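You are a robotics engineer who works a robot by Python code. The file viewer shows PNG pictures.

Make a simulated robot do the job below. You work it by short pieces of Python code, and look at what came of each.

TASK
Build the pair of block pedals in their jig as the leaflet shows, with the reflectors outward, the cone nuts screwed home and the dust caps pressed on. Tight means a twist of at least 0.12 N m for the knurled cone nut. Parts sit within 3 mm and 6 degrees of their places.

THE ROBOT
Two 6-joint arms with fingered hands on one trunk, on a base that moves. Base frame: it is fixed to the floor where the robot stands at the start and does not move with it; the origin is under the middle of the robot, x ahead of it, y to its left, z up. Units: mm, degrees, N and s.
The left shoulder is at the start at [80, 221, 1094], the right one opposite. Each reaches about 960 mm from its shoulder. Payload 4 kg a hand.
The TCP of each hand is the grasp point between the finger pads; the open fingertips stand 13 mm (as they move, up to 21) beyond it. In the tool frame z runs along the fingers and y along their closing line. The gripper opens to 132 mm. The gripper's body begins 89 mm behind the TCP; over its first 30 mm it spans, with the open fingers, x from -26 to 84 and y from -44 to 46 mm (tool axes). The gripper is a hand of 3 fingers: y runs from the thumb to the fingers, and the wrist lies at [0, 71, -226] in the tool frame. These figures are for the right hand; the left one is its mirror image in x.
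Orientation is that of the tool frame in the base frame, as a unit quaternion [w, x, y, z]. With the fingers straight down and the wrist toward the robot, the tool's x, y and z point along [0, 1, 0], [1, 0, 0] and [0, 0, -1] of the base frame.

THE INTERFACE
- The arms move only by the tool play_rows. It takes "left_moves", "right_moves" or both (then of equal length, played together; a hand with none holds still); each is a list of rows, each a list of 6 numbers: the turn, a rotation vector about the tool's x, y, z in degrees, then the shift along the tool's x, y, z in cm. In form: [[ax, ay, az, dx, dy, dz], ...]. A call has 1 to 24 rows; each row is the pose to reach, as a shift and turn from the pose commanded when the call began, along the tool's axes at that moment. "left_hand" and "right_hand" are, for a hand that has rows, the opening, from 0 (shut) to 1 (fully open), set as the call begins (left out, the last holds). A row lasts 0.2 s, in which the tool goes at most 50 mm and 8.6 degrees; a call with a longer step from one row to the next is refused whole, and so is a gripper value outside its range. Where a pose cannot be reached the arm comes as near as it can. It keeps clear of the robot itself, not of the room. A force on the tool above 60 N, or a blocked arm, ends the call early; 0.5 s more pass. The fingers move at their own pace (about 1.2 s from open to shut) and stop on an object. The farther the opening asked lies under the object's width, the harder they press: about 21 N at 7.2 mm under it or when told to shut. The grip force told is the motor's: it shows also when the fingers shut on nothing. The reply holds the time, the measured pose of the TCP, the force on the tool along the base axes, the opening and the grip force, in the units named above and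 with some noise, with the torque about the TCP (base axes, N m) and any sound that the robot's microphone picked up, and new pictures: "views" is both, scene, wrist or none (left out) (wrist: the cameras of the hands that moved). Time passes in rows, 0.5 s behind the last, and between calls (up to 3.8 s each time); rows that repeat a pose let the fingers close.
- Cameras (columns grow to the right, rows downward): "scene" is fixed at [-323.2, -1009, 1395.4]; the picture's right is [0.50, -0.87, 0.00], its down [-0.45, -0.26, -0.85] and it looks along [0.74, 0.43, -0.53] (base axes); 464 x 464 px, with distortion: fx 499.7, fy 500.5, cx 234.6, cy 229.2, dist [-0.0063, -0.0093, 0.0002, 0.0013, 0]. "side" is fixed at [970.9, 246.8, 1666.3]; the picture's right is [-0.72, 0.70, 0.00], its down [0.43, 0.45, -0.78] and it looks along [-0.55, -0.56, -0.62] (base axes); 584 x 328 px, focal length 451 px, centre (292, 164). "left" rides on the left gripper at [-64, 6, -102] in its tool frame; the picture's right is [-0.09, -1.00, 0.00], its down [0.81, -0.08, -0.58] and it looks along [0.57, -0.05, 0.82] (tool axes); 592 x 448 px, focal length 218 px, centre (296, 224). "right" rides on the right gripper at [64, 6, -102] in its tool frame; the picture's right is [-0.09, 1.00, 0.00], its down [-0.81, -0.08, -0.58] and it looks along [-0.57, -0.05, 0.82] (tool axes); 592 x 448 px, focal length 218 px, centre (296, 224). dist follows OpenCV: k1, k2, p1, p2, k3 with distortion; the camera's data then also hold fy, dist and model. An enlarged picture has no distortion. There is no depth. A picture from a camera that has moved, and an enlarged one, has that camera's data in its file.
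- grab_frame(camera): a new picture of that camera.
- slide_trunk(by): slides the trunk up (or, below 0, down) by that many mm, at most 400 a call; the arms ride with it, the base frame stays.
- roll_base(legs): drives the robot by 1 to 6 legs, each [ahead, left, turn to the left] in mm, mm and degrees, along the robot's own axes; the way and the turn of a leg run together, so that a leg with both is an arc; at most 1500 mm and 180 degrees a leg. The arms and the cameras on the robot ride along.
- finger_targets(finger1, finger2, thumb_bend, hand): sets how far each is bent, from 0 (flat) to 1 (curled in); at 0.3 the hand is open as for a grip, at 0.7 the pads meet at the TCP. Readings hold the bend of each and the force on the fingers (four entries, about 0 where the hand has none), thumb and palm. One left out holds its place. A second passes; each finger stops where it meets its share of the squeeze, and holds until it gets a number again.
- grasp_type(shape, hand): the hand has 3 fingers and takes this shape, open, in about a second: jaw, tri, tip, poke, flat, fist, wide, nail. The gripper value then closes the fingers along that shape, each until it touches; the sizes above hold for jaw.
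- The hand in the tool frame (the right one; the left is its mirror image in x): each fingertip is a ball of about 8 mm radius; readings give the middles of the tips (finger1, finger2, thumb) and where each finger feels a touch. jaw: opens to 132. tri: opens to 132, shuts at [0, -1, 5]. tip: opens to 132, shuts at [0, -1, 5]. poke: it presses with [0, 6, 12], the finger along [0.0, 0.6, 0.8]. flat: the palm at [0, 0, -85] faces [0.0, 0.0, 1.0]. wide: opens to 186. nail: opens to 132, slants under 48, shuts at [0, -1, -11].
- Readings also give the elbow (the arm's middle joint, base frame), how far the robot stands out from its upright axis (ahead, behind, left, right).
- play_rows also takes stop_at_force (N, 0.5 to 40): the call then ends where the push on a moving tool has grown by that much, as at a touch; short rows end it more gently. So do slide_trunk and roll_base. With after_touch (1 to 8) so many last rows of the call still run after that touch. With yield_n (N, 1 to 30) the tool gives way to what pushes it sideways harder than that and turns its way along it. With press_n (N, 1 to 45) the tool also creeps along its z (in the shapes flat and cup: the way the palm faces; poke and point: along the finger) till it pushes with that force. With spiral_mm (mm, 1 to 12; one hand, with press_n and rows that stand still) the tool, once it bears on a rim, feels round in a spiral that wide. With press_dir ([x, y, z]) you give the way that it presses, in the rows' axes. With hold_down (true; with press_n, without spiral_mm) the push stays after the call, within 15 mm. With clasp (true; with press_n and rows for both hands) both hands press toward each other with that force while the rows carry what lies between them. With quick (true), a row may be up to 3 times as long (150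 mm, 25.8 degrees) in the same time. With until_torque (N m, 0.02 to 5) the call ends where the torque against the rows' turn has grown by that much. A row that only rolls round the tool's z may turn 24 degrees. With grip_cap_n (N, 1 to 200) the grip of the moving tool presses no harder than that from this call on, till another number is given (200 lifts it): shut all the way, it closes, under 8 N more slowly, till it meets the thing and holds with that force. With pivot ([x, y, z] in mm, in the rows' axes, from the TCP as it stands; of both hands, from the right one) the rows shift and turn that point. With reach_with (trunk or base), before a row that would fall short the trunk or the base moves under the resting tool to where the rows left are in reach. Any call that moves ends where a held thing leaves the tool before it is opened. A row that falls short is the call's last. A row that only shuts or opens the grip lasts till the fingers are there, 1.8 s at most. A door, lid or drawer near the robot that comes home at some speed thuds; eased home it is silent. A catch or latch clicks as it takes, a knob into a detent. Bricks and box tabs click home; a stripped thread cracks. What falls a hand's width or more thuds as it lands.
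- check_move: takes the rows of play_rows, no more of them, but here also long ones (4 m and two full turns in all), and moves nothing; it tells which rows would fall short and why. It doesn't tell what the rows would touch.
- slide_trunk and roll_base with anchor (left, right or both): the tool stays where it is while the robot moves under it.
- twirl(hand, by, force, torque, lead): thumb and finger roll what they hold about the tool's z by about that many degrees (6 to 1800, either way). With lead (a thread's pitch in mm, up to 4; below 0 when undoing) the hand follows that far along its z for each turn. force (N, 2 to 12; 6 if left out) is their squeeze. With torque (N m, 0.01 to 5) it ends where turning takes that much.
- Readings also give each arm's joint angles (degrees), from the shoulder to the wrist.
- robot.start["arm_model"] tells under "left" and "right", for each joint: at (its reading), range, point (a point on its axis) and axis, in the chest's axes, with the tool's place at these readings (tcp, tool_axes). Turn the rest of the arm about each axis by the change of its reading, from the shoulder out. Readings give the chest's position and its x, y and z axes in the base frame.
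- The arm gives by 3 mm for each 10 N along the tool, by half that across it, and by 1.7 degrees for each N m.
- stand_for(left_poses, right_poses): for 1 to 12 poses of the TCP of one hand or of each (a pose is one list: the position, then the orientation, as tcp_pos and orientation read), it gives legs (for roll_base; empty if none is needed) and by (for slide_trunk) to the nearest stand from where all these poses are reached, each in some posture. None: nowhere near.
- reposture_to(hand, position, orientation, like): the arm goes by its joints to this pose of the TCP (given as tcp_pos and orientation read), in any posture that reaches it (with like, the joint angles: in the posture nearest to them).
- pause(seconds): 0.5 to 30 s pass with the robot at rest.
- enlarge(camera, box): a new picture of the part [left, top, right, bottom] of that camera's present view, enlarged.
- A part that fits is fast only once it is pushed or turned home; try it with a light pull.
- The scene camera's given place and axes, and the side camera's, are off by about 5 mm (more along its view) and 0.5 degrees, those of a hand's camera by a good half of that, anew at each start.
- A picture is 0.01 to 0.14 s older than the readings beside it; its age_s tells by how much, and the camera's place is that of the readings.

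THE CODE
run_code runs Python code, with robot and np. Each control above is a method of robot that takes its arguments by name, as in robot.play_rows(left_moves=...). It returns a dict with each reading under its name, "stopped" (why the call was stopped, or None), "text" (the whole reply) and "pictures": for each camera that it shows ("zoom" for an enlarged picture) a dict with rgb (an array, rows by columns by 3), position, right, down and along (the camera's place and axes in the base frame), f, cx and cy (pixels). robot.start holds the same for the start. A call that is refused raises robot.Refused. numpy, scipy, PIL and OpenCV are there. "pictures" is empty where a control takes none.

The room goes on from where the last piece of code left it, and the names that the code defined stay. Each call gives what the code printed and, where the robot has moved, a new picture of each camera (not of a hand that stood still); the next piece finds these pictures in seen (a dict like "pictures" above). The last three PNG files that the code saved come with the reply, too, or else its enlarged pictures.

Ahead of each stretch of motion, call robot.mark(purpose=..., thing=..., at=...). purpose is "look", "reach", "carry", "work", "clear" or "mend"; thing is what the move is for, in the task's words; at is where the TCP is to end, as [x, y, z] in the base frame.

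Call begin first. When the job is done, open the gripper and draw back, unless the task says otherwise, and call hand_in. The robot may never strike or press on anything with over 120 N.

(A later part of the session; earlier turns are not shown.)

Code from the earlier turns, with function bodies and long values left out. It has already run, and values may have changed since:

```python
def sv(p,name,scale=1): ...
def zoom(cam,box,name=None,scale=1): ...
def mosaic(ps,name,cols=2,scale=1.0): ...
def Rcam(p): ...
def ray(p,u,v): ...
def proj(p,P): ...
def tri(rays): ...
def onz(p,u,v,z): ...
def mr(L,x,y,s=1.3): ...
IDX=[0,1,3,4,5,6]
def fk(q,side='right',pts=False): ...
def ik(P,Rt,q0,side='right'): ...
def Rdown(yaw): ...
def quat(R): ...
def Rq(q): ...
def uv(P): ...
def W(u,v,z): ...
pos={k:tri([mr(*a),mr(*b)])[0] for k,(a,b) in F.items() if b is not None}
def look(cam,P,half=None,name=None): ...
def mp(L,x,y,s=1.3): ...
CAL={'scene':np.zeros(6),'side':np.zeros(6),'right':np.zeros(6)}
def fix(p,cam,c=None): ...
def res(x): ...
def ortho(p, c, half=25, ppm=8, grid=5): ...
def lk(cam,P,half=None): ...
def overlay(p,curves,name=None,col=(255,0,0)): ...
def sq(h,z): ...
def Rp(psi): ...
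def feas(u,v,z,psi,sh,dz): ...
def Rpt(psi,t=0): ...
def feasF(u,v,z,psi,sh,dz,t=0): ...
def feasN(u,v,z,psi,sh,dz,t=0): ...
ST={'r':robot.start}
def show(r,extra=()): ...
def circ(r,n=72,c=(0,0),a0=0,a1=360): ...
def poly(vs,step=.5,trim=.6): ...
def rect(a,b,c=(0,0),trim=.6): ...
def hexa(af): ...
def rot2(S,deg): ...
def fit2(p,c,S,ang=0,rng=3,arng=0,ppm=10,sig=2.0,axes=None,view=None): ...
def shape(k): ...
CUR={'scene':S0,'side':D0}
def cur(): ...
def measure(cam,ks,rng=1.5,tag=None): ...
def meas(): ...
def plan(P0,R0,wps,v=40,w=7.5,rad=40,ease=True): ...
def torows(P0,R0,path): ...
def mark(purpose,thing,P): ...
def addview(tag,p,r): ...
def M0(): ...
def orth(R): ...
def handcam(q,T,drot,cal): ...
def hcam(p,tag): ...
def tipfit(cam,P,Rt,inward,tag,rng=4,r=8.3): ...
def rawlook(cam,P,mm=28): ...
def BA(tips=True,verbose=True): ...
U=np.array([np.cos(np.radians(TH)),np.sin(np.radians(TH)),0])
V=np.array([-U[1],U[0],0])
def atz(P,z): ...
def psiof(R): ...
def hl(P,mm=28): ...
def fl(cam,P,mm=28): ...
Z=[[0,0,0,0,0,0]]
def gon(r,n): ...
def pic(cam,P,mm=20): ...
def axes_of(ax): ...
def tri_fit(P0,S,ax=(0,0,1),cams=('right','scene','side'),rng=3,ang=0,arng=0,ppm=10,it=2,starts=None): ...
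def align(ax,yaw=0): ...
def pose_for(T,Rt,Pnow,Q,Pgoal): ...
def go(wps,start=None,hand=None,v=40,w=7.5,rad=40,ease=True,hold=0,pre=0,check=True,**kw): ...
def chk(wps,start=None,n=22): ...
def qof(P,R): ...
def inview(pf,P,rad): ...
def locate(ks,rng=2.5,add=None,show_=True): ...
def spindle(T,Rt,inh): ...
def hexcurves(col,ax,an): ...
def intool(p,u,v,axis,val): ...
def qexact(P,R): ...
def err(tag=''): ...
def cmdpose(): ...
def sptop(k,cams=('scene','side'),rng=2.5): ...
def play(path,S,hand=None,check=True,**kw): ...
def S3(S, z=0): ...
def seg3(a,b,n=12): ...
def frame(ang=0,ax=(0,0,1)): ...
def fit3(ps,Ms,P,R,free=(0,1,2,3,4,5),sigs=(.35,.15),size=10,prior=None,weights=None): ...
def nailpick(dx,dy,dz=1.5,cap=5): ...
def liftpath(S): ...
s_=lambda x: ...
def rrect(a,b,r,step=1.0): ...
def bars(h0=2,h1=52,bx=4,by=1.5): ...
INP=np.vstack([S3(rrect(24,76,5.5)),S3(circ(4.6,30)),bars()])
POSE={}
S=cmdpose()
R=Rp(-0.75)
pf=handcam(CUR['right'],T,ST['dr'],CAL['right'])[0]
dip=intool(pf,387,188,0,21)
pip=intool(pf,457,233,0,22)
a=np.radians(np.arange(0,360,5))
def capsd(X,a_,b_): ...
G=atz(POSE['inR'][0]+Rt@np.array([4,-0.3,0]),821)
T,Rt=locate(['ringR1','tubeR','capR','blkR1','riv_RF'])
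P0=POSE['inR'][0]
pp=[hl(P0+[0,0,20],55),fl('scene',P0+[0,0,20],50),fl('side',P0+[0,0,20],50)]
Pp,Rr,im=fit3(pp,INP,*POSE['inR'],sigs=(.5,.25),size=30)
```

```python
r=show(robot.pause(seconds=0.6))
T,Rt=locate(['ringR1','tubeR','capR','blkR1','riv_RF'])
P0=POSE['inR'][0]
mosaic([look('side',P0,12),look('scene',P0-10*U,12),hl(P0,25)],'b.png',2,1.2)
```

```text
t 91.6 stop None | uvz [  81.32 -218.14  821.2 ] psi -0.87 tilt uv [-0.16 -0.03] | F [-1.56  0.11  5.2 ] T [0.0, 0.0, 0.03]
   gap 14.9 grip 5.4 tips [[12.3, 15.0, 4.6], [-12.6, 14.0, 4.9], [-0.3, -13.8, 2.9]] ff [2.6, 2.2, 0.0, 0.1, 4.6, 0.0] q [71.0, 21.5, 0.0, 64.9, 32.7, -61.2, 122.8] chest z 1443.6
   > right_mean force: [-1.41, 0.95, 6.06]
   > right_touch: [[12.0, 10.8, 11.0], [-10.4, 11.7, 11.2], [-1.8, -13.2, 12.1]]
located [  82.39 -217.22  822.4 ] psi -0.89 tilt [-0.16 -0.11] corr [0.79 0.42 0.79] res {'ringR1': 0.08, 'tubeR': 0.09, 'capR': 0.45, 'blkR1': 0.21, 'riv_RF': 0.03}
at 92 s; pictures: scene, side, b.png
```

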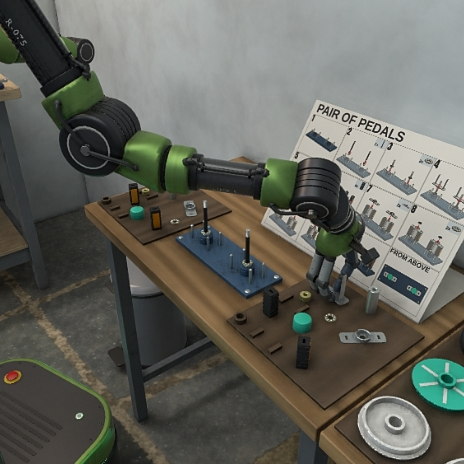

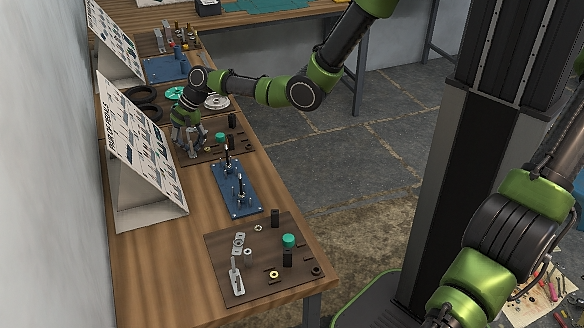

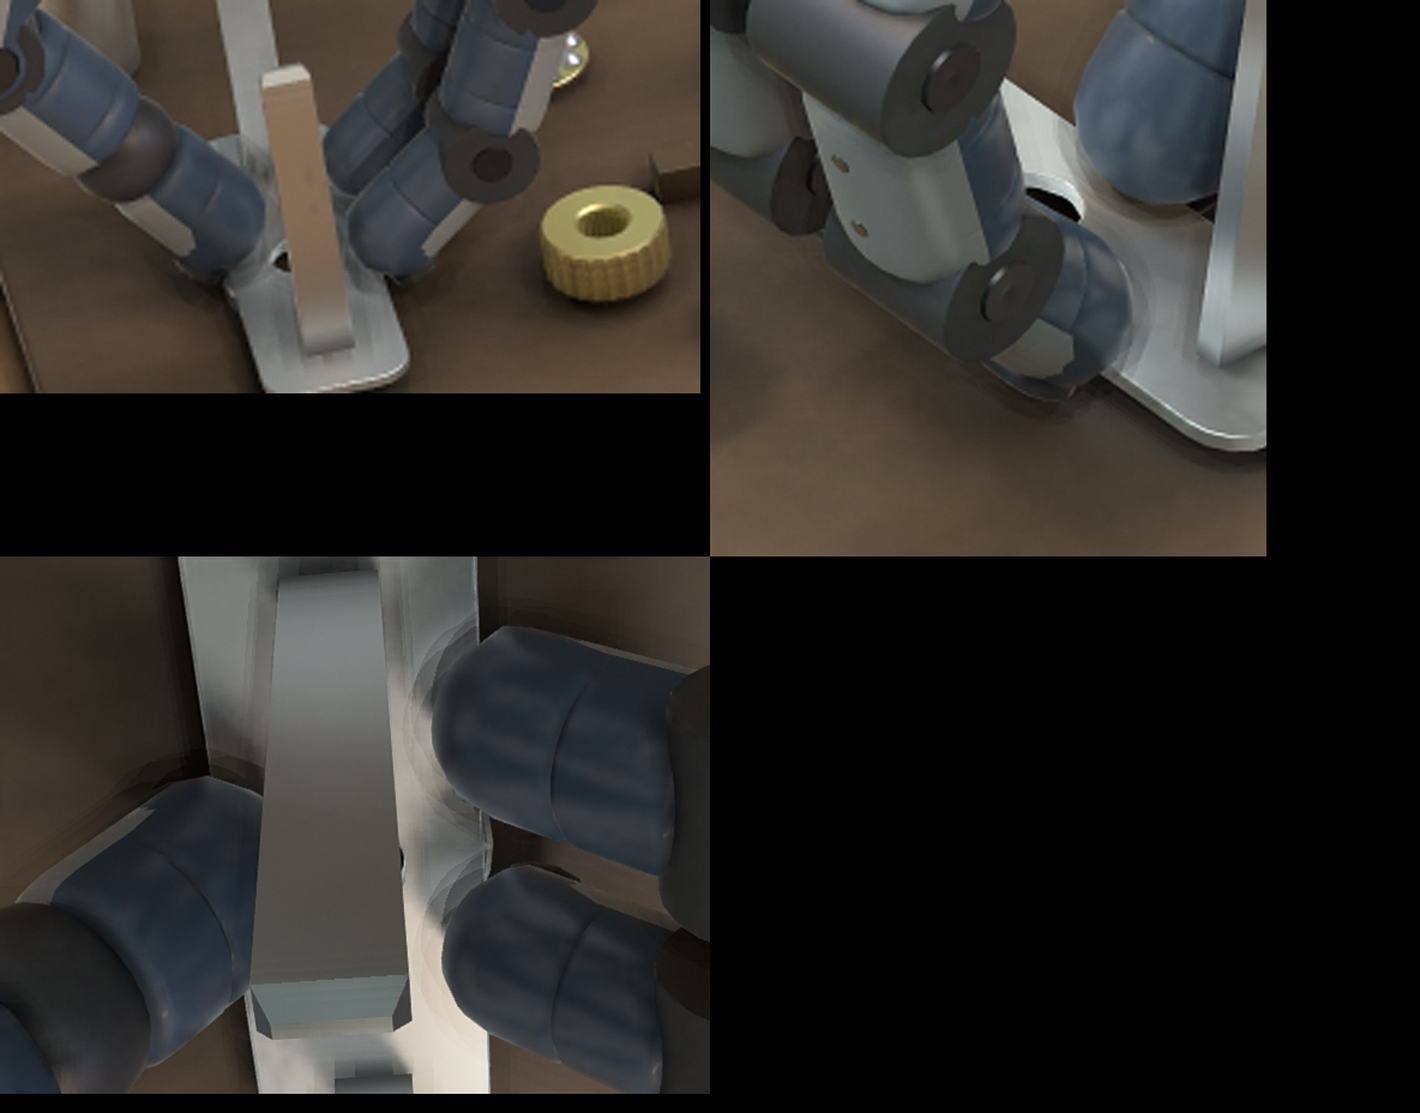

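```python
r=show(robot.play_rows(right_moves=[[0,0,0,0,0,-z/10] for z in (0.7,1.4,2.0,2.0,2.0)],right_hand=0.0,grip_cap_n=12))
T,Rt=locate(['ringR1','tubeR','blkR1','riv_RF'])
pp=[hl(P0+[0,0,20],55),fl('scene',P0+[0,0,20],50),fl('side',P0+[0,0,20],50)]
Pp,Rr,im=fit3(pp,INP,Pp,Rr,sigs=(.5,.25),size=30); print(Rt.T@(Pp-T))
mosaic([look('side',P0,12),look('scene',P0-10*U,12)],'b.png',2,1.2)
```

```text
t 93.2 stop None | uvz [  81.77 -216.11  824.  ] psi -0.87 tilt uv [-0.09  0.06] | F [ 0.13 -0.05  1.7 ] T [0.05, -0.01, 0.02]
   gap 13.0 grip 12.3 tips [[12.0, 11.9, 4.2], [-11.8, 12.6, 3.1], [-0.3, -13.8, 2.9]] ff [3.5, 4.0, 0.0, 0.0, 6.8, 0.0] q [71.0, 21.3, 0.0, 65.5, 32.7, -61.6, 123.0] chest z 1442.7
   > right_mean force: [0.28, -0.34, 1.45]
   > right_touch: [[10.9, 11.3, 12.8], [-11.8, 10.8, 13.1], [-0.8, -12.7, 13.2]]
   > right joints allow a turn about the tool's z of: [30.0, -80.0]
located [  81.78 -216.98  823.39] psi -0.82 tilt [-0.12 -0.03] corr [-0.42 -0.62 -0.4 ] res {'ringR1': 0.07, 'tubeR': 0.16, 'blkR1': 0.1, 'riv_RF': 0.03}
  fit3 [  83.39 -212.55  811.52] lean [-0.17  0.17] ang -0.76 scores [1.07 0.69 1.05]
[-4.47 -1.57 11.87]
at 93 s; pictures: scene, side, b.png
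```

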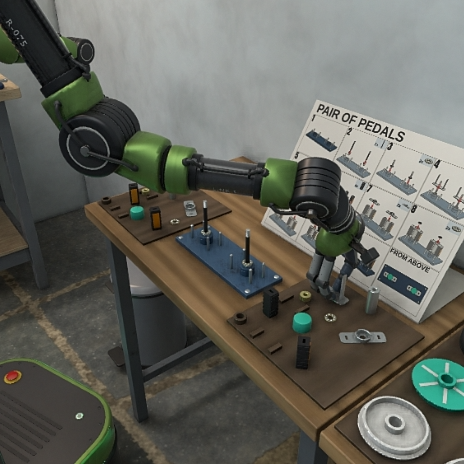

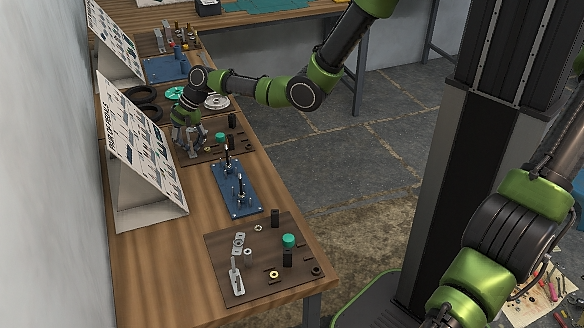

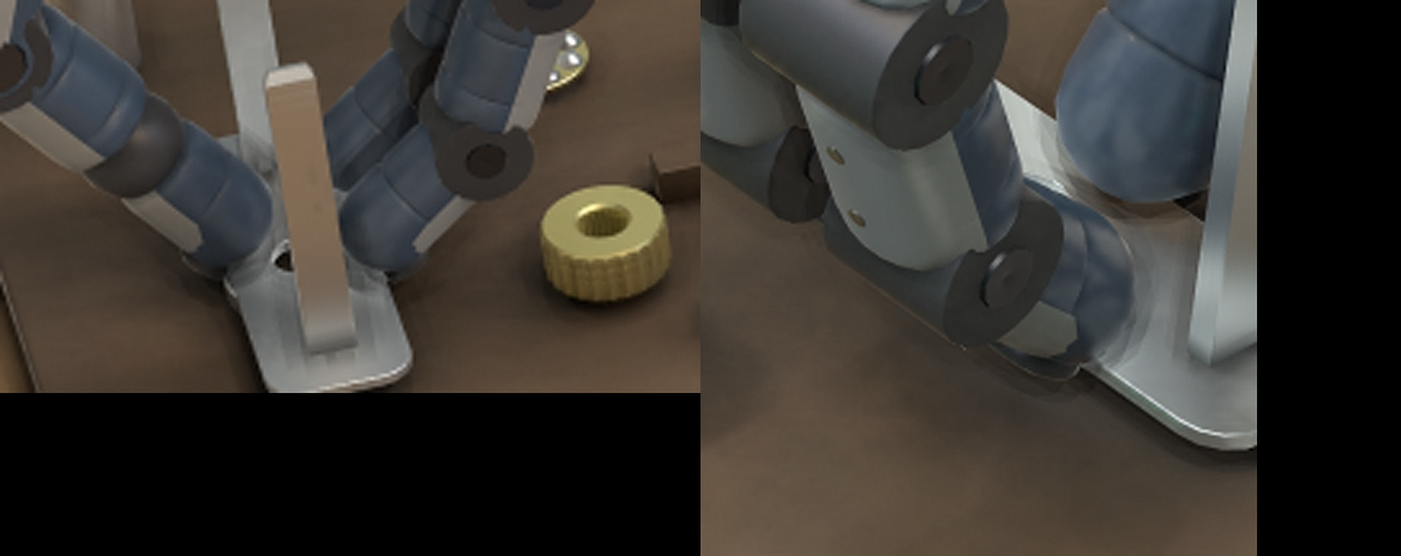

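```python
S=cmdpose(); mark('carry','barred plate',atz(pos['sockR'],850))
r=play([(atz(S[0],S[0][2]+z),S[1]) for z in (2,6,12,19,25)],S)
inh=(Rt.T@(Pp-T),Rt.T@Rr)
T,Rt=locate(['ringR1','tubeR','blkR1','riv_RF'])
def fitplate(M,inh,T,Rt,cams=('right','scene','side'),up=20,sigs=(1,.5,.25),name='a.png'):
    P0=T+Rt@inh[0]; pp=[pic(c,P0+[0,0,up],55 if c=='right' else 50) for c in cams]
    Pp,Rr,im=fit3(pp,M,P0,Rt@inh[1],sigs=sigs,size=30); mosaic(im,name,3,1.2); print('  in tool',Rt.T@(Pp-T)); return Pp,Rr,(Rt.T@(Pp-T),Rt.T@Rr)
Pp,Rr,inh=fitplate(INP,inh,T,Rt)
```

```text
t 94.7 stop None | uvz [  83.62 -216.64  847.6 ] psi -0.87 tilt uv [-0.09  0.06] | F [-0.45 -1.27 -0.1 ] T [0.01, -0.02, 0.01]
   gap 13.1 grip 12.2 tips [[12.0, 11.9, 4.2], [-11.8, 12.6, 3.1], [-0.3, -13.8, 2.9]] ff [4.4, 4.5, 0.1, 0.1, 8.2, 0.0] q [70.9, 20.7, 0.0, 70.4, 31.5, -65.2, 125.6] chest z 1442.7
   > right_touch: [[10.6, 11.1, 13.1], [-12.5, 11.9, 12.1], [-0.7, -13.3, 13.3]]
   > right joints allow a turn about the tool's z of: [30.0, -100.0]
located [  82.96 -216.36  847.17] psi -0.87 tilt [-0.06 -0.06] corr [-0.81  0.66 -0.45] res {'ringR1': 0.1, 'tubeR': 0.02, 'blkR1': 0.08, 'riv_RF': 0.11}
  fit3 [  84.49 -211.83  835.02] lean [-0.29  0.26] ang -0.77 scores [0.92 0.59 0.85]
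  in tool [-4.57 -1.47 12.15]
at 95 s; pictures: scene, right, side, a.png
```

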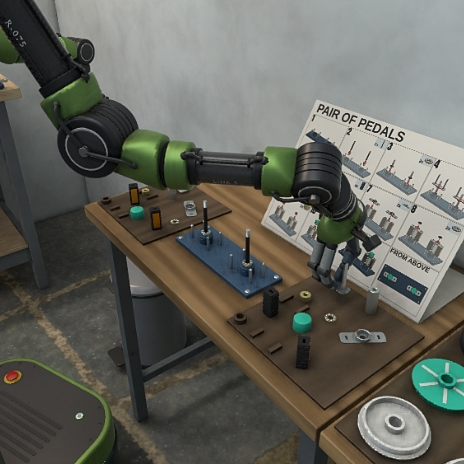

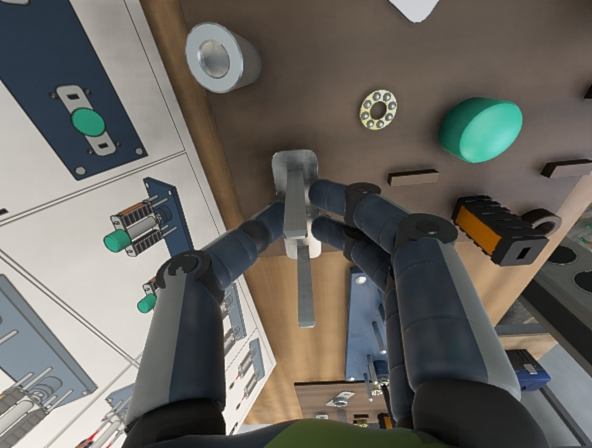

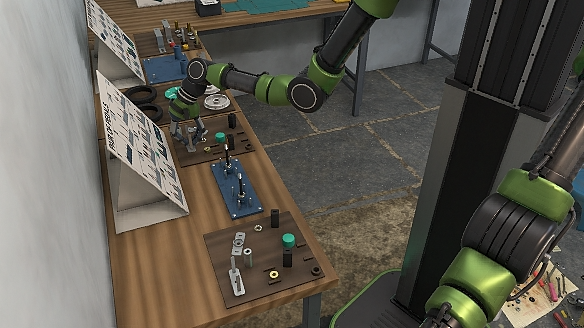

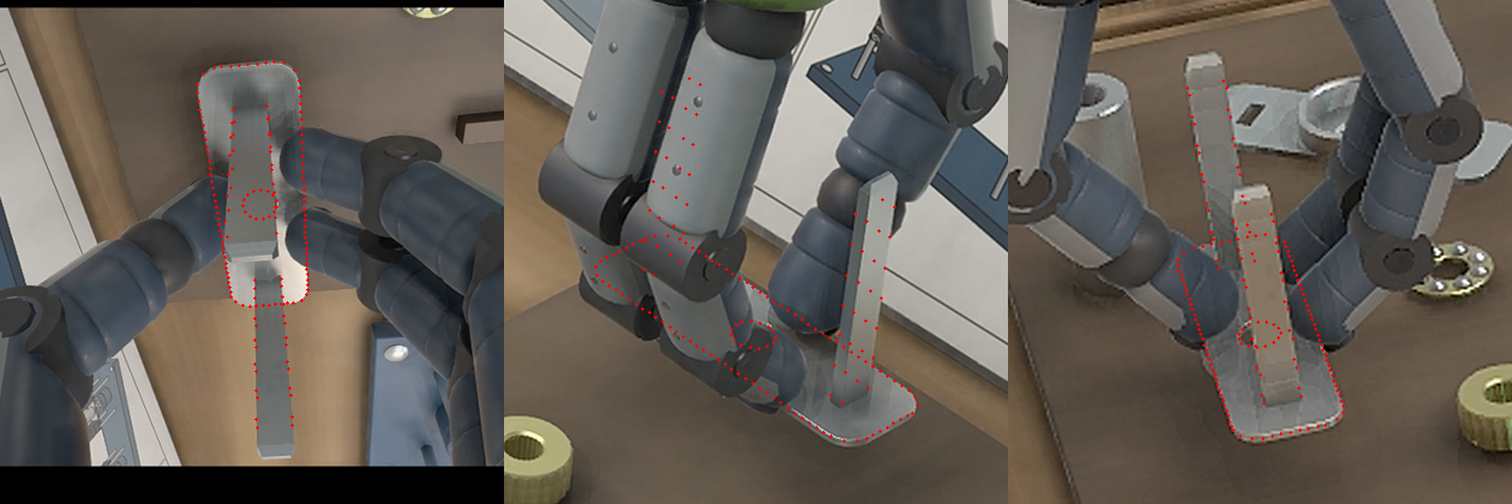

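```python
def tool_for(inh,Pgoal,Rgoal): R=Rgoal@inh[1].T; return np.array(Pgoal)-R@inh[0],R
pos['topR'],_=sptop('topR'); pos['topL'],_=sptop('topL')
S=cmdpose(); G,R=tool_for(inh,atz(pos['topR'],915.5),frame(0))
mark('carry','barred plate',G)
go([(atz(S[0],950)+0.3*atz(G-S[0],0),R,40),(atz(G,950),R,15),(G,R)],start=S,v=22)
T,Rt=locate(['riv_RF','riv_RN','riv_LF','riv_LN']); err('plate hover')
Pp,Rr,inh=fitplate(INP,inh,T,Rt)
```

```text
fit [  0.21 -69.88 907.78] miss [0.02 0.02] ang [0.0, 0.0] score [0.56, 0.84]
  fit [  0.03  70.06 907.7 ] miss [0.04 0.04] ang [0.0, 0.0] score [0.75, 0.92]
t 97.8 stop None | uvz [ -2.   -74.23 927.6 ] psi -0.36 tilt uv [-0.51  0.07] | F [ 0.22  1.28 -1.2 ] T [-0.01, 0.03, 0.01]
   gap 13.0 grip 11.9 tips [[12.0, 11.9, 4.2], [-12.4, 12.9, 4.7], [-0.3, -13.8, 2.9]] ff [4.3, 4.4, 0.1, 0.0, 7.9, 0.0] q [65.7, -3.0, 0.0, 114.1, 26.2, -80.9, 140.1] chest z 1442.7
   > right_touch: [[10.6, 11.2, 13.4], [-11.3, 11.5, 13.4], [-1.1, -13.3, 12.9]]
   > right joints allow a turn about the tool's z of: [30.0, -60.0]
located [ -1.86 -73.39 927.56] psi -0.33 tilt [-0.54  0.08] corr [ 0.06  0.73 -0.01] res {'riv_RF': 0.07, 'riv_RN': 0.05, 'riv_LF': 0.0, 'riv_LN': 0.02}
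cmd [ -1.26 -74.7  928.13] psi -0.11 tilt [-0.34  0.19] | err uvz [-0.6   1.31 -0.58] dq [-0.26 -0.2   0.15 -0.43  0.13  0.35]
  fit3 [ -0.53 -68.64 915.23] lean [ 0.09 -0.01] ang -0.24 scores [0.83 0.56 0.84]
  in tool [-4.73 -1.42 12.32]
at 98 s; pictures: scene, right, side, a.png
```

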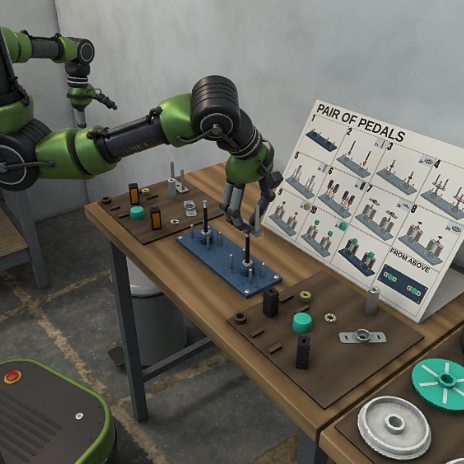

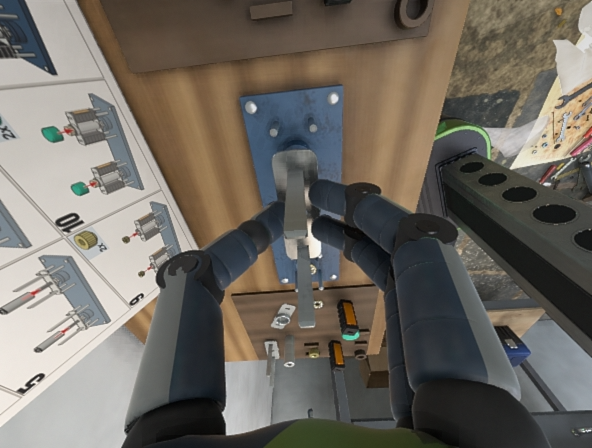

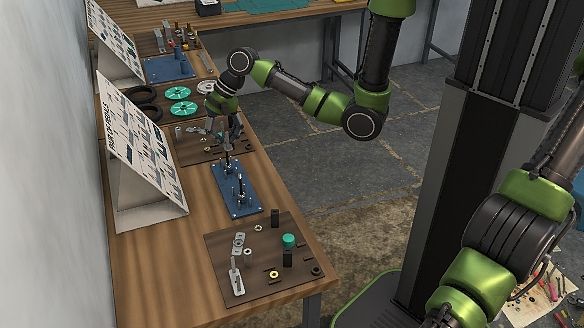

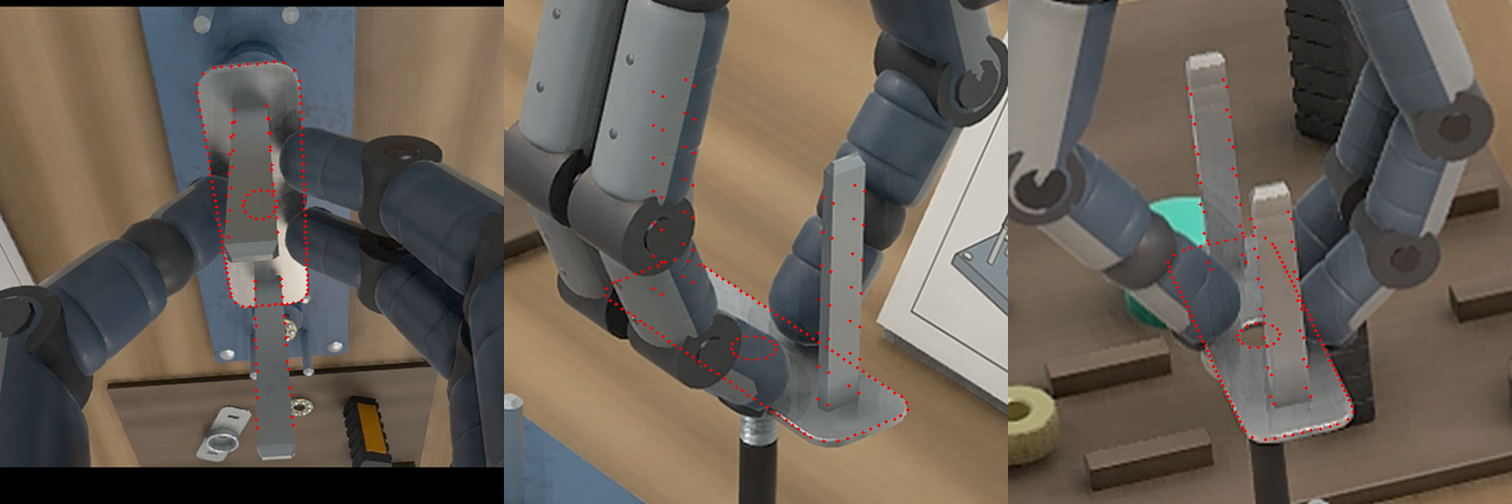

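```python
d=pos['topR']-Pp; d[2]=0; d*=0.75
path=plan(T,Rt,[(T+d+[0,0,-2.5],Rt,1),(T+d+[0,0,-16],Rt)],v=3.5,ease=False)
r=play(path,(T,Rt),stop_at_force=2)
T,Rt=locate(['riv_RF','riv_RN','riv_LF','riv_LN'])
Pp,Rr,inh=fitplate(INP,inh,T,Rt)
```

```text
t 99.2 stop None | uvz [ -0.97 -74.88 910.8 ] psi -0.36 tilt uv [-0.51  0.07] | F [ 0.22 -0.02 -0.4 ] T [-0.05, -0.03, 0.0]
   gap 13.0 grip 12.1 tips [[12.0, 11.9, 4.2], [-12.4, 12.9, 4.7], [-0.3, -13.8, 2.9]] ff [4.2, 4.4, 0.1, 0.1, 7.9, 0.0] q [65.8, -3.3, 0.0, 111.7, 26.4, -78.5, 138.7] chest z 1444.1
   > right_touch: [[11.3, 10.5, 12.6], [-11.8, 11.1, 12.9], [-0.4, -12.8, 12.9]]
   > right joints allow a turn about the tool's z of: [30.0, -60.0]
located [ -1.22 -74.85 911.32] psi -0.36 tilt [-0.52  0.05] corr [-0.3   0.25  0.36] res {'riv_RF': 0.02, 'riv_RN': 0.05, 'riv_LF': 0.06, 'riv_LN': 0.03}
  fit3 [  0.12 -70.24 899.06] lean [0.04 0.01] ang -0.25 scores [0.89 0.51 0.79]
  in tool [-4.61 -1.42 12.26]
at 99 s; pictures: scene, right, side, a.png
```

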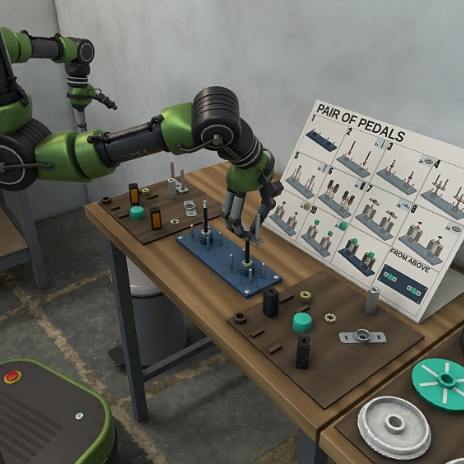

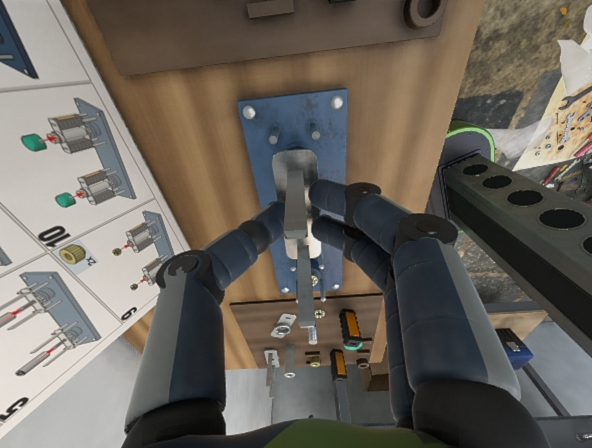

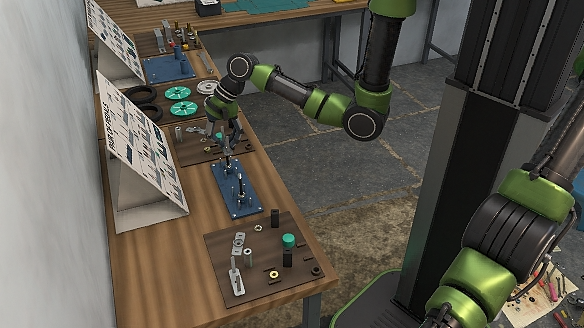

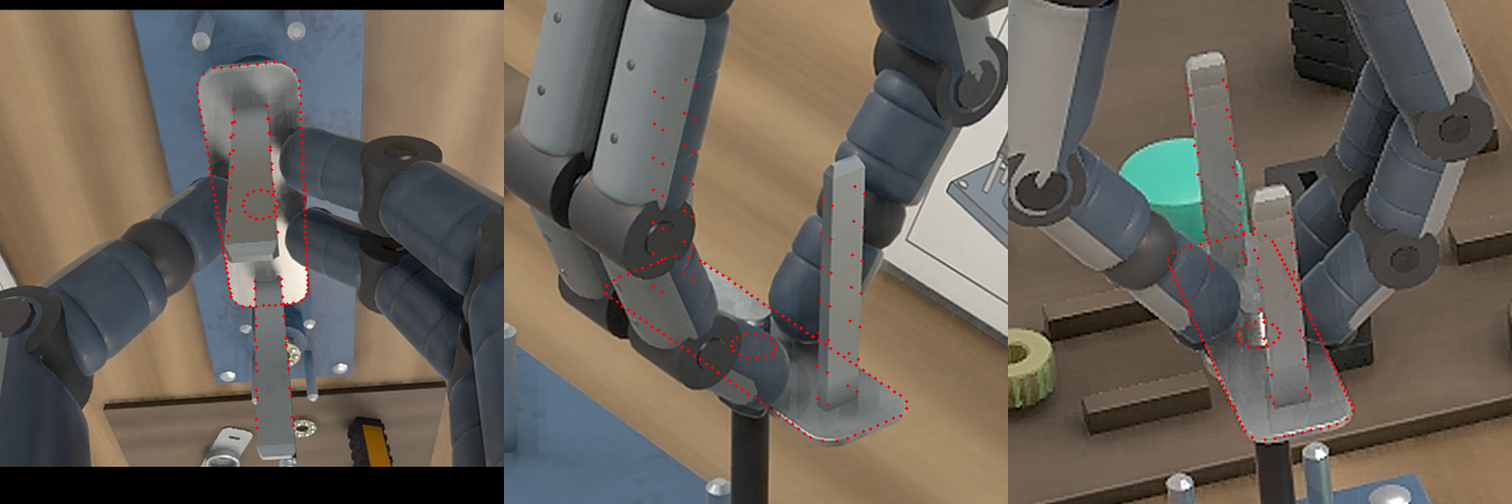

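```python
d=atz(pos['sockR']-Pp,0)*0.5
mark('carry','barred plate',atz(T,849.5))
path=plan(T,Rt,[(T+d+[0,0,-50],Rt)],v=5,ease=False); path+=plan(*path[-1],[(T+d+[0,0,-64.5],Rt)],v=2.5,ease=False)
r=play(path,(T,Rt),stop_at_force=3)
T,Rt=locate(['riv_RF','riv_RN','riv_LF','riv_LN'])
Pp,Rr,inh=fitplate(INP,inh,T,Rt)
mosaic([look('scene',Pp,18),look('side',Pp,20)],'b.png',2,1.2)
```

```text
t 103.3 stop stopped in row 17 (right hand): the force on the tool changed by as much as was asked; the commanded pose now lies on the row's line, as far along as the tool got | uvz [  0.04 -75.22 849.4 ] psi -0.36 tilt uv [-0.51  0.07] | F [ 0.13 -0.05  0.3 ] T [-0.01, 0.01, 0.0]
   gap 13.1 grip 12.4 tips [[12.0, 11.9, 4.2], [-12.4, 12.9, 4.7], [-0.3, -13.8, 2.9]] ff [4.4, 4.1, 0.0, 0.0, 8.0, 0.0] q [65.7, -4.3, 0.0, 102.5, 27.7, -69.4, 134.0] chest z 1444.0
   > right_touch: [[11.6, 10.7, 12.0], [-12.2, 11.3, 13.4], [-0.6, -12.6, 13.1]]
   > right joints allow a turn about the tool's z of: [30.0, -70.0]
   > stopped in row 17 (right hand): the force on the tool changed by as much as was asked; the commanded pose now lies on the row's line, as far along as the tool got
located [ -0.52 -74.93 850.6 ] psi -0.35 tilt [-0.44  0.03] corr [-0.68  0.5   1.17] res {'riv_RF': 0.09, 'riv_LF': 0.1}
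  fit3 [  0.95 -70.05 837.33] lean [-0.58 -0.96] ang 0.03 scores [0.84 0.49 0.85]
  in tool [-4.89 -1.54 13.27]
at 103 s; pictures: scene, right, side, a.png, b.png
```

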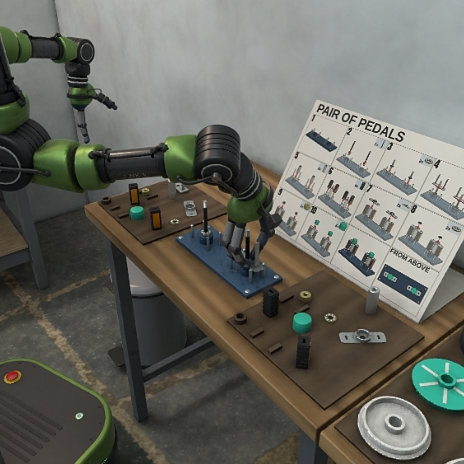

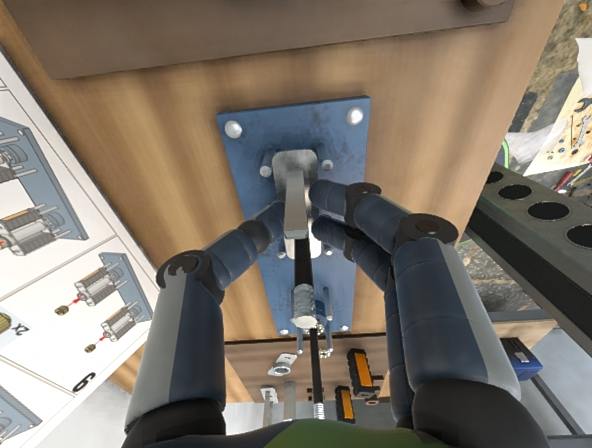

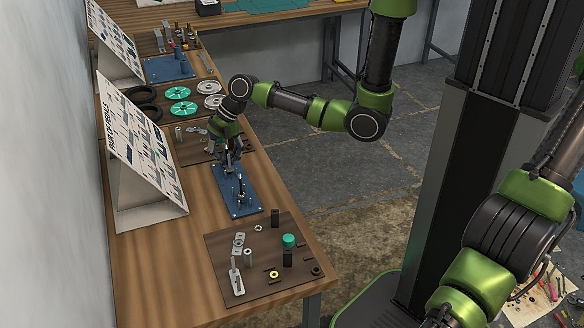

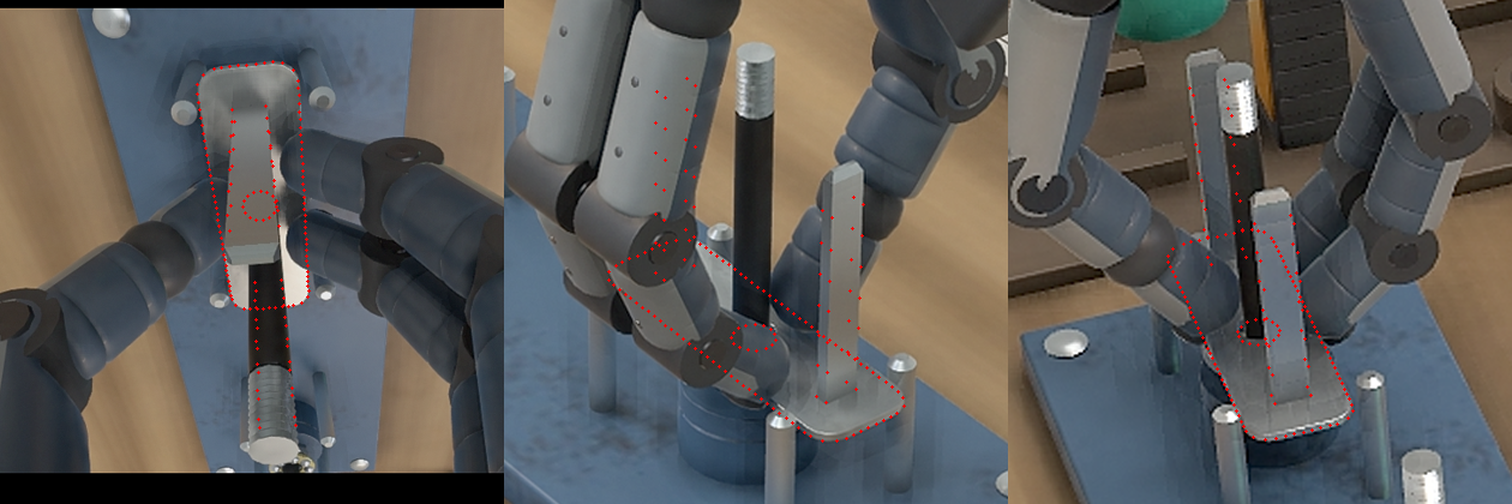

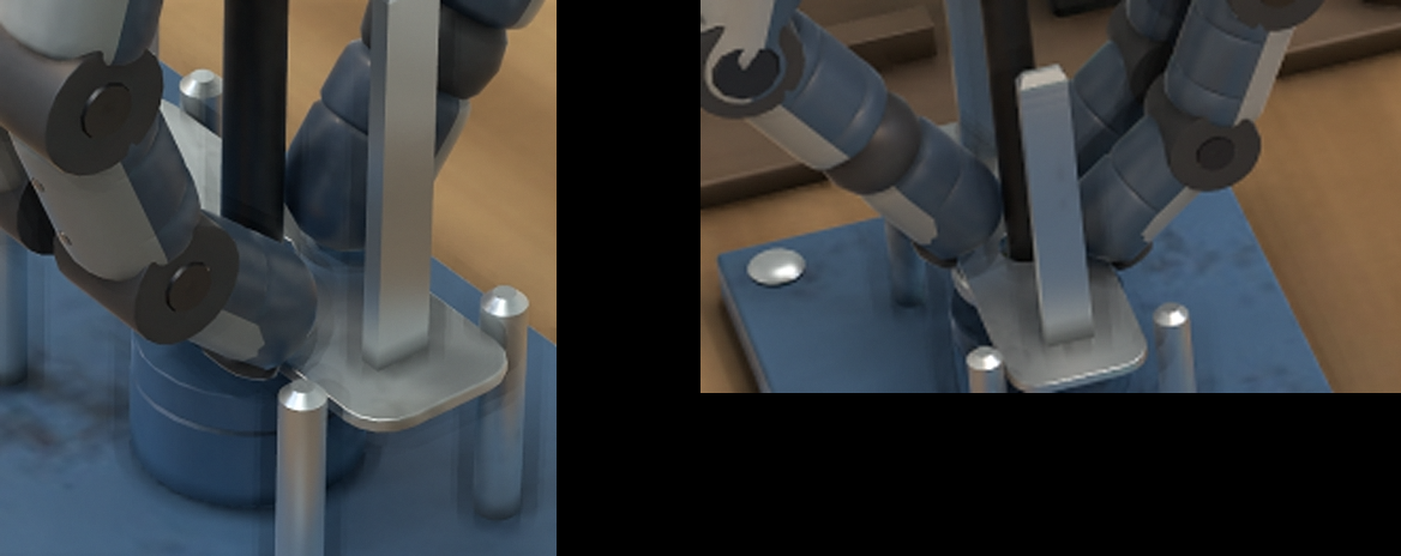

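```python
def qat(P,R,chz):
    ch=np.array(ST['r']['chest position']); ch[2]=chz; best=None
    for q0 in ([40,10,0,70,25,-70,150],[60,35,0,30,35,-85,60],[10,0,0,70,15,-100,25]):
        q,e=ik(np.array(P)-ch,R,q0)
        if best is None or e<best[1]: best=(q,e)
        if e<.5: break
    return np.round(best[0][IDX]).astype(int).tolist(),round(float(best[1]),1)
for chz in (1444,1490,1510,1530):
    print(chz,'sockL90 hi',qat(W(0,70,935),Rp(90),chz),'inL',qat(W(90,328,819),Rp(86.5),chz),'tubeR',qat(W(105,-289,848),Rp(-25),chz),qat(W(105,-289,848),Rp(0),chz))
for k in ('tubeL','tubeR','nutL','endL','endR','ringR1','ringL1','blkL1','blkL2','blkR1','blkR2','capL','capR','nutR'): print(k,uv(pos[k]))
```

```text
1444 sockL90 hi ([48, -5, 115, 41, -115, 84], 28.5) inL ([10, 7, 84, 39, -81, 103], 0.0) tubeR ([72, 31, 54, 20, -49, 148], 0.0) ([74, 35, 46, 36, -59, 116], 0.0)
1490 sockL90 hi ([49, -3, 107, 40, -115, 78], 9.6) inL ([10, 8, 75, 40, -74, 98], 0.0) tubeR ([72, 34, 40, 24, -39, 142], 0.0) ([74, 42, 26, 42, -49, 106], 0.0)
1510 sockL90 hi ([49, -2, 103, 39, -115, 76], 1.1) inL ([10, 9, 70, 41, -71, 95], 0.0) tubeR ([72, 38, 30, 28, -34, 137], 0.0) ([74, 47, 12, 48, -42, 96], 4.9)
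1530 sockL90 hi ([50, -2, 99, 38, -113, 74], 0.0) inL ([10, 10, 65, 42, -69, 93], 0.0) tubeR ([72, 45, 12, 39, -24, 125], 3.2) ([74, 45, 12, 50, -39, 93], 14.6)
tubeL [ 49.18 288.5  855.83]
tubeR [ 105.65 -288.5   855.83]
nutL [  4.73 345.84 818.44]
endL [ 52.27 215.1  814.13]
endR [  43.04 -323.6   814.2 ]
ringR1 [  34.74 -258.69  808.67]
ringL1 [ -9.59 183.13 808.7 ]
blkL1 [-38.72 320.95 855.71]
blkL2 [-54.96 188.2  855.7 ]
blkR1 [ -39.54 -184.72  855.69]
blkR2 [ -77.93 -304.4   855.69]
capL [-64.93 258.85 825.93]
capR [ -19.37 -243.88  825.94]
nutR [  35.91 -194.83  818.47]
at 103 s; pictures: none, as the robot has not moved
```

```python
mark('clear','barred plate',atz(T,945))
show(robot.play_rows(right_moves=Z,right_hand=0.22))
show(robot.slide_trunk(by=96))
S=cmdpose(); R=Rp(86.5); G=POSE['inL'][0]-R@np.array([0,0.0,0])
mark('reach','barred plate',atz(G,820))
go([(W(40,120,945),Rp(40),120),(atz(G,925),R,40),(atz(G,845),R)],start=S,hand=0.65,v=36)
T,Rt=locate(['tubeL','nutL','blkL1','capL','ringL1']); err('inL hover')
print('plate',Rt.T@(POSE['inL'][0]-T),'tube',Rt.T@(pos['tubeL']-T))
Pq,Rq_,im=fit3([fl('scene',W(0,-70,857),50),fl('side',W(0,-70,857),50)],INP,W(0,-70,837.5),frame(0),sigs=(.5,.25),size=30); POSE['plR']=(Pq,Rq_)
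mosaic(im+[hl(T+[0,0,-20],60),fl('side',T,45)],'b.png',2)
```

```text
t 104.3 stop None | uvz [ -0.07 -74.72 849.7 ] psi -0.36 tilt uv [-0.51  0.07] | F [1.35 0.13 0.2 ] T [-0.02, 0.02, 0.04]
   gap 28.5 grip 0.0 tips [[11.6, 21.3, 5.4], [-11.4, 22.6, 4.9], [-0.4, -24.1, 4.5]] ff [0.0, 0.1, 0.0, 0.0, 0.0, 0.0] q [65.7, -4.4, 0.0, 102.6, 27.7, -69.4, 134.1] chest z 1444.1
   > right_mean force: [0.26, -0.31, -0.03]
   > right joints allow a turn about the tool's z of: [30.0, -70.0]
t 106.1 stop None | uvz [  0.53 -73.28 945.4 ] psi -0.36 tilt uv [-0.51  0.07] | F [-0.54 -0.01  0.5 ] T [0.01, -0.02, 0.01]
   gap 28.5 grip 0.0 tips [[11.6, 21.3, 5.4], [-11.4, 22.6, 4.9], [-0.4, -24.1, 4.5]] ff [0.0, 0.0, 0.0, 0.0, 0.0, 0.0] q [65.6, -4.4, 0.0, 102.5, 27.7, -69.3, 134.1] chest z 1537.7
t 110.7 stop None | uvz [ 90.17 330.33 843.5 ] psi 86.29 tilt uv [0.11 0.02] | F [ 0.1 -0.5  0.5] T [-0.03, 0.02, 0.0]
   gap 86.3 grip 0.1 tips [[11.9, 49.7, 6.1], [-11.7, 51.2, 4.8], [0.0, -52.1, 4.4]] ff [0.0, 0.0, 0.0, 0.0, 0.0, 0.0] q [10.0, 8.6, 0.0, 70.2, 40.9, -71.0, 95.0] chest z 1538.0
   > right joints allow a turn about the tool's z of: [60.0, -290.0]
located [ 89.86 329.53 843.48] psi 86.23 tilt [0.   0.05] corr [-0.8  -0.62  0.02] res {'tubeL': 0.06, 'nutL': 0.14, 'blkL1': 0.09, 'capL': 0.05}
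cmd [ 90.49 328.54 845.1 ] psi 86.52 tilt [0.01 0.01] | err uvz [-0.63  0.99 -1.62] dq [-0.14 -0.04 -0.24  0.09  0.49  0.13]
plate [ 0.24  0.92 31.92] tube [-37.9   43.61 -12.38]
  fit3 [  0.72 -69.75 838.24] lean [0.08 0.06] ang -0.32 scores [1.14 0.42]
at 111 s; pictures: scene, right, left, side, b.png
```

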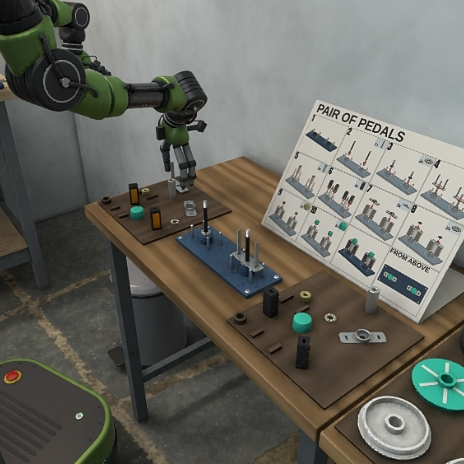

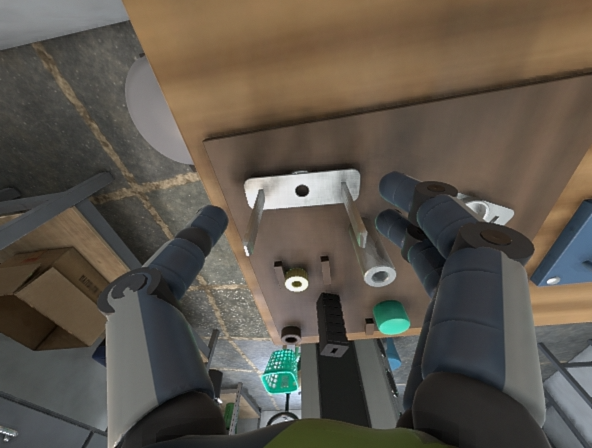

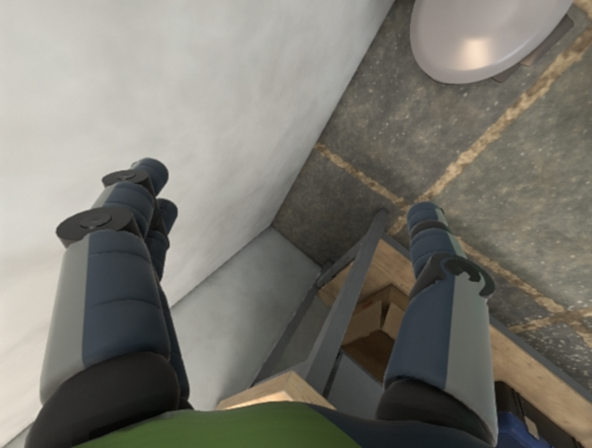

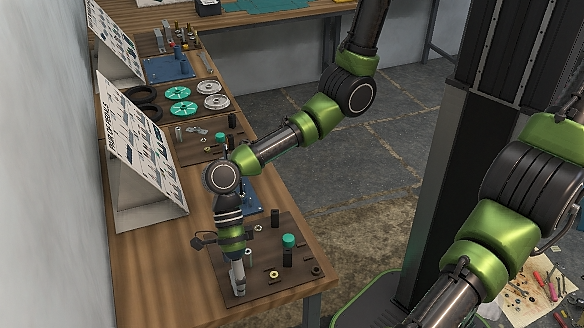

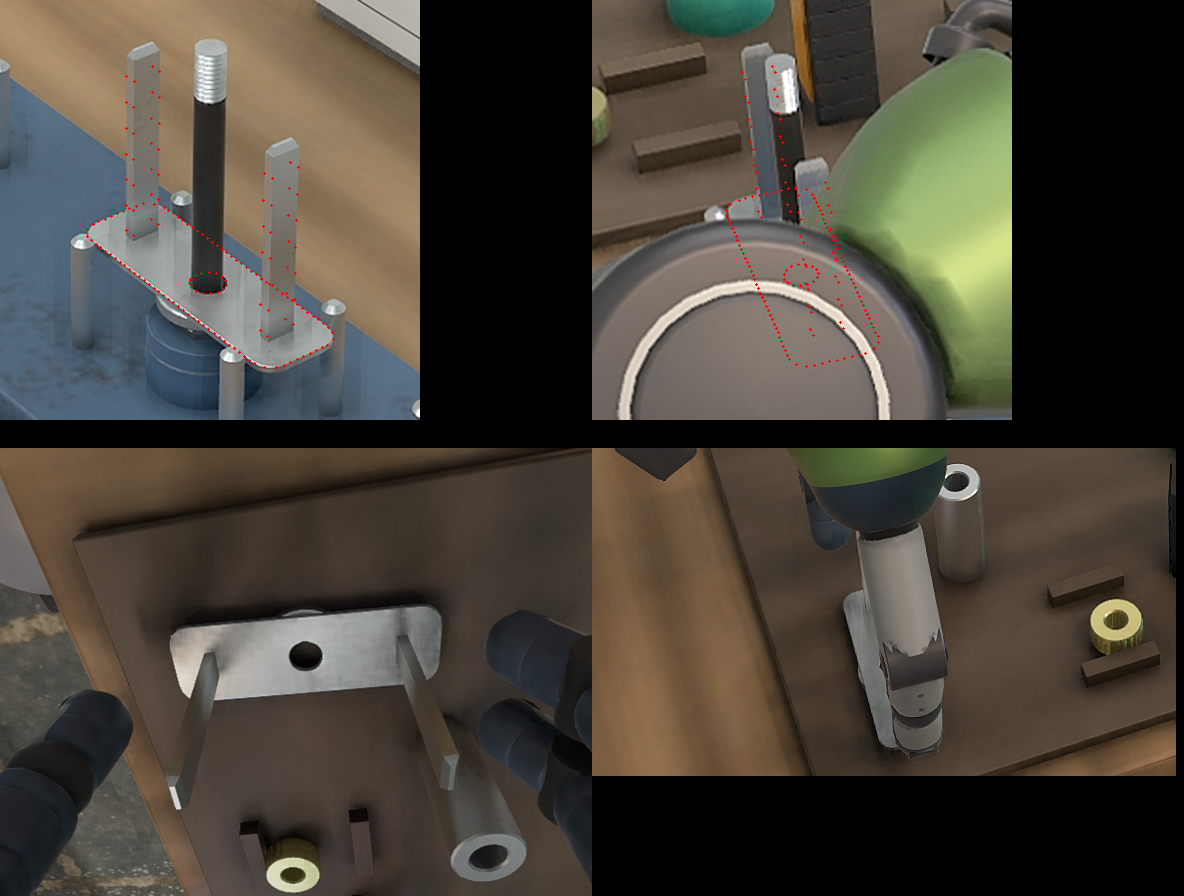

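```python
G=atz(POSE['inL'][0]+Rt@np.array([0,0.3,0]),820.5)
go([(atz(G,835),Rt,3),(G,Rt)],start=(T,Rt),v=7)
r=show(robot.play_rows(right_moves=Z*3,press_n=1.5))
r=show(robot.play_rows(right_moves=Z*4,right_hand=0.0,grip_cap_n=10,press_n=1.5))
T,Rt=locate(['tubeL','nutL','blkL1','capL','ringL1'])
P0,R0=POSE['inL']; inh=(Rt.T@(P0-T),Rt.T@R0)
Pp,Rr,inh=fitplate(INP,inh,T,Rt)
```

```text
t 112.1 stop None | uvz [ 89.16 328.07 823.6 ] psi 86.29 tilt uv [-0.02  0.11] | F [-0.3  0.2  0. ] T [0.01, 0.0, 0.02]
   gap 86.3 grip 0.0 tips [[11.9, 49.7, 6.1], [-11.7, 51.2, 4.8], [0.0, -52.1, 4.4]] ff [0.0, 0.0, 0.0, 0.0, 0.0, 0.0] q [10.1, 9.7, 0.0, 65.2, 41.8, -68.1, 92.3] chest z 1538.0
   > right joints allow a turn about the tool's z of: [60.0, -290.0]
t 112.9 stop None | uvz [ 90.03 329.62 822.4 ] psi 86.29 tilt uv [0.11 0.02] | F [ 0.48 -0.12  0.3 ] T [0.01, 0.02, 0.01]
   gap 86.3 grip 0.0 tips [[11.9, 49.7, 6.1], [-11.7, 51.2, 4.8], [0.0, -52.1, 4.4]] ff [0.0, 0.0, 0.0, 0.0, 0.1, 0.1] q [10.1, 9.9, 0.0, 64.7, 41.9, -67.8, 92.0] chest z 1538.0
   > right_mean force: [0.17, 0.08, 0.14]
   > right joints allow a turn about the tool's z of: [60.0, -290.0]
t 115.1 stop None | uvz [ 90.22 327.86 824.9 ] psi 86.29 tilt uv [ 0.13 -0.09] | F [0.41 0.06 5.1 ] T [-0.05, 0.06, -0.03]
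   gap 56.6 grip 8.3 tips [[12.1, 36.6, 4.7], [-12.0, 36.9, 5.5], [-0.2, -36.3, 3.9]] ff [3.3, 3.6, 0.0, 0.1, 6.5, 0.0] q [10.1, 9.9, 0.0, 65.1, 41.8, -68.0, 92.2] chest z 1539.5
   > right_mean force: [-0.24, -0.34, 4.31]
   > right_touch: [[11.8, 37.2, 12.3], [-9.9, 37.1, 13.4], [-0.2, -31.3, 6.7]]
   > right joints allow a turn about the tool's z of: [60.0, -290.0]
located [ 89.98 328.77 823.92] psi 86.21 tilt [ 0.13 -0.01] corr [-0.18  0.58 -0.81] res {'tubeL': 0.04, 'nutL': 0.17, 'blkL1': 0.1, 'capL': 0.07}
  fit3 [ 90.3  329.34 811.43] lean [-0.02 -0.38] ang -3.79 scores [1.32 0.74 0.79]
  in tool [ 0.25 -0.59 12.49]
at 115 s; pictures: scene, right, side, a.png
```

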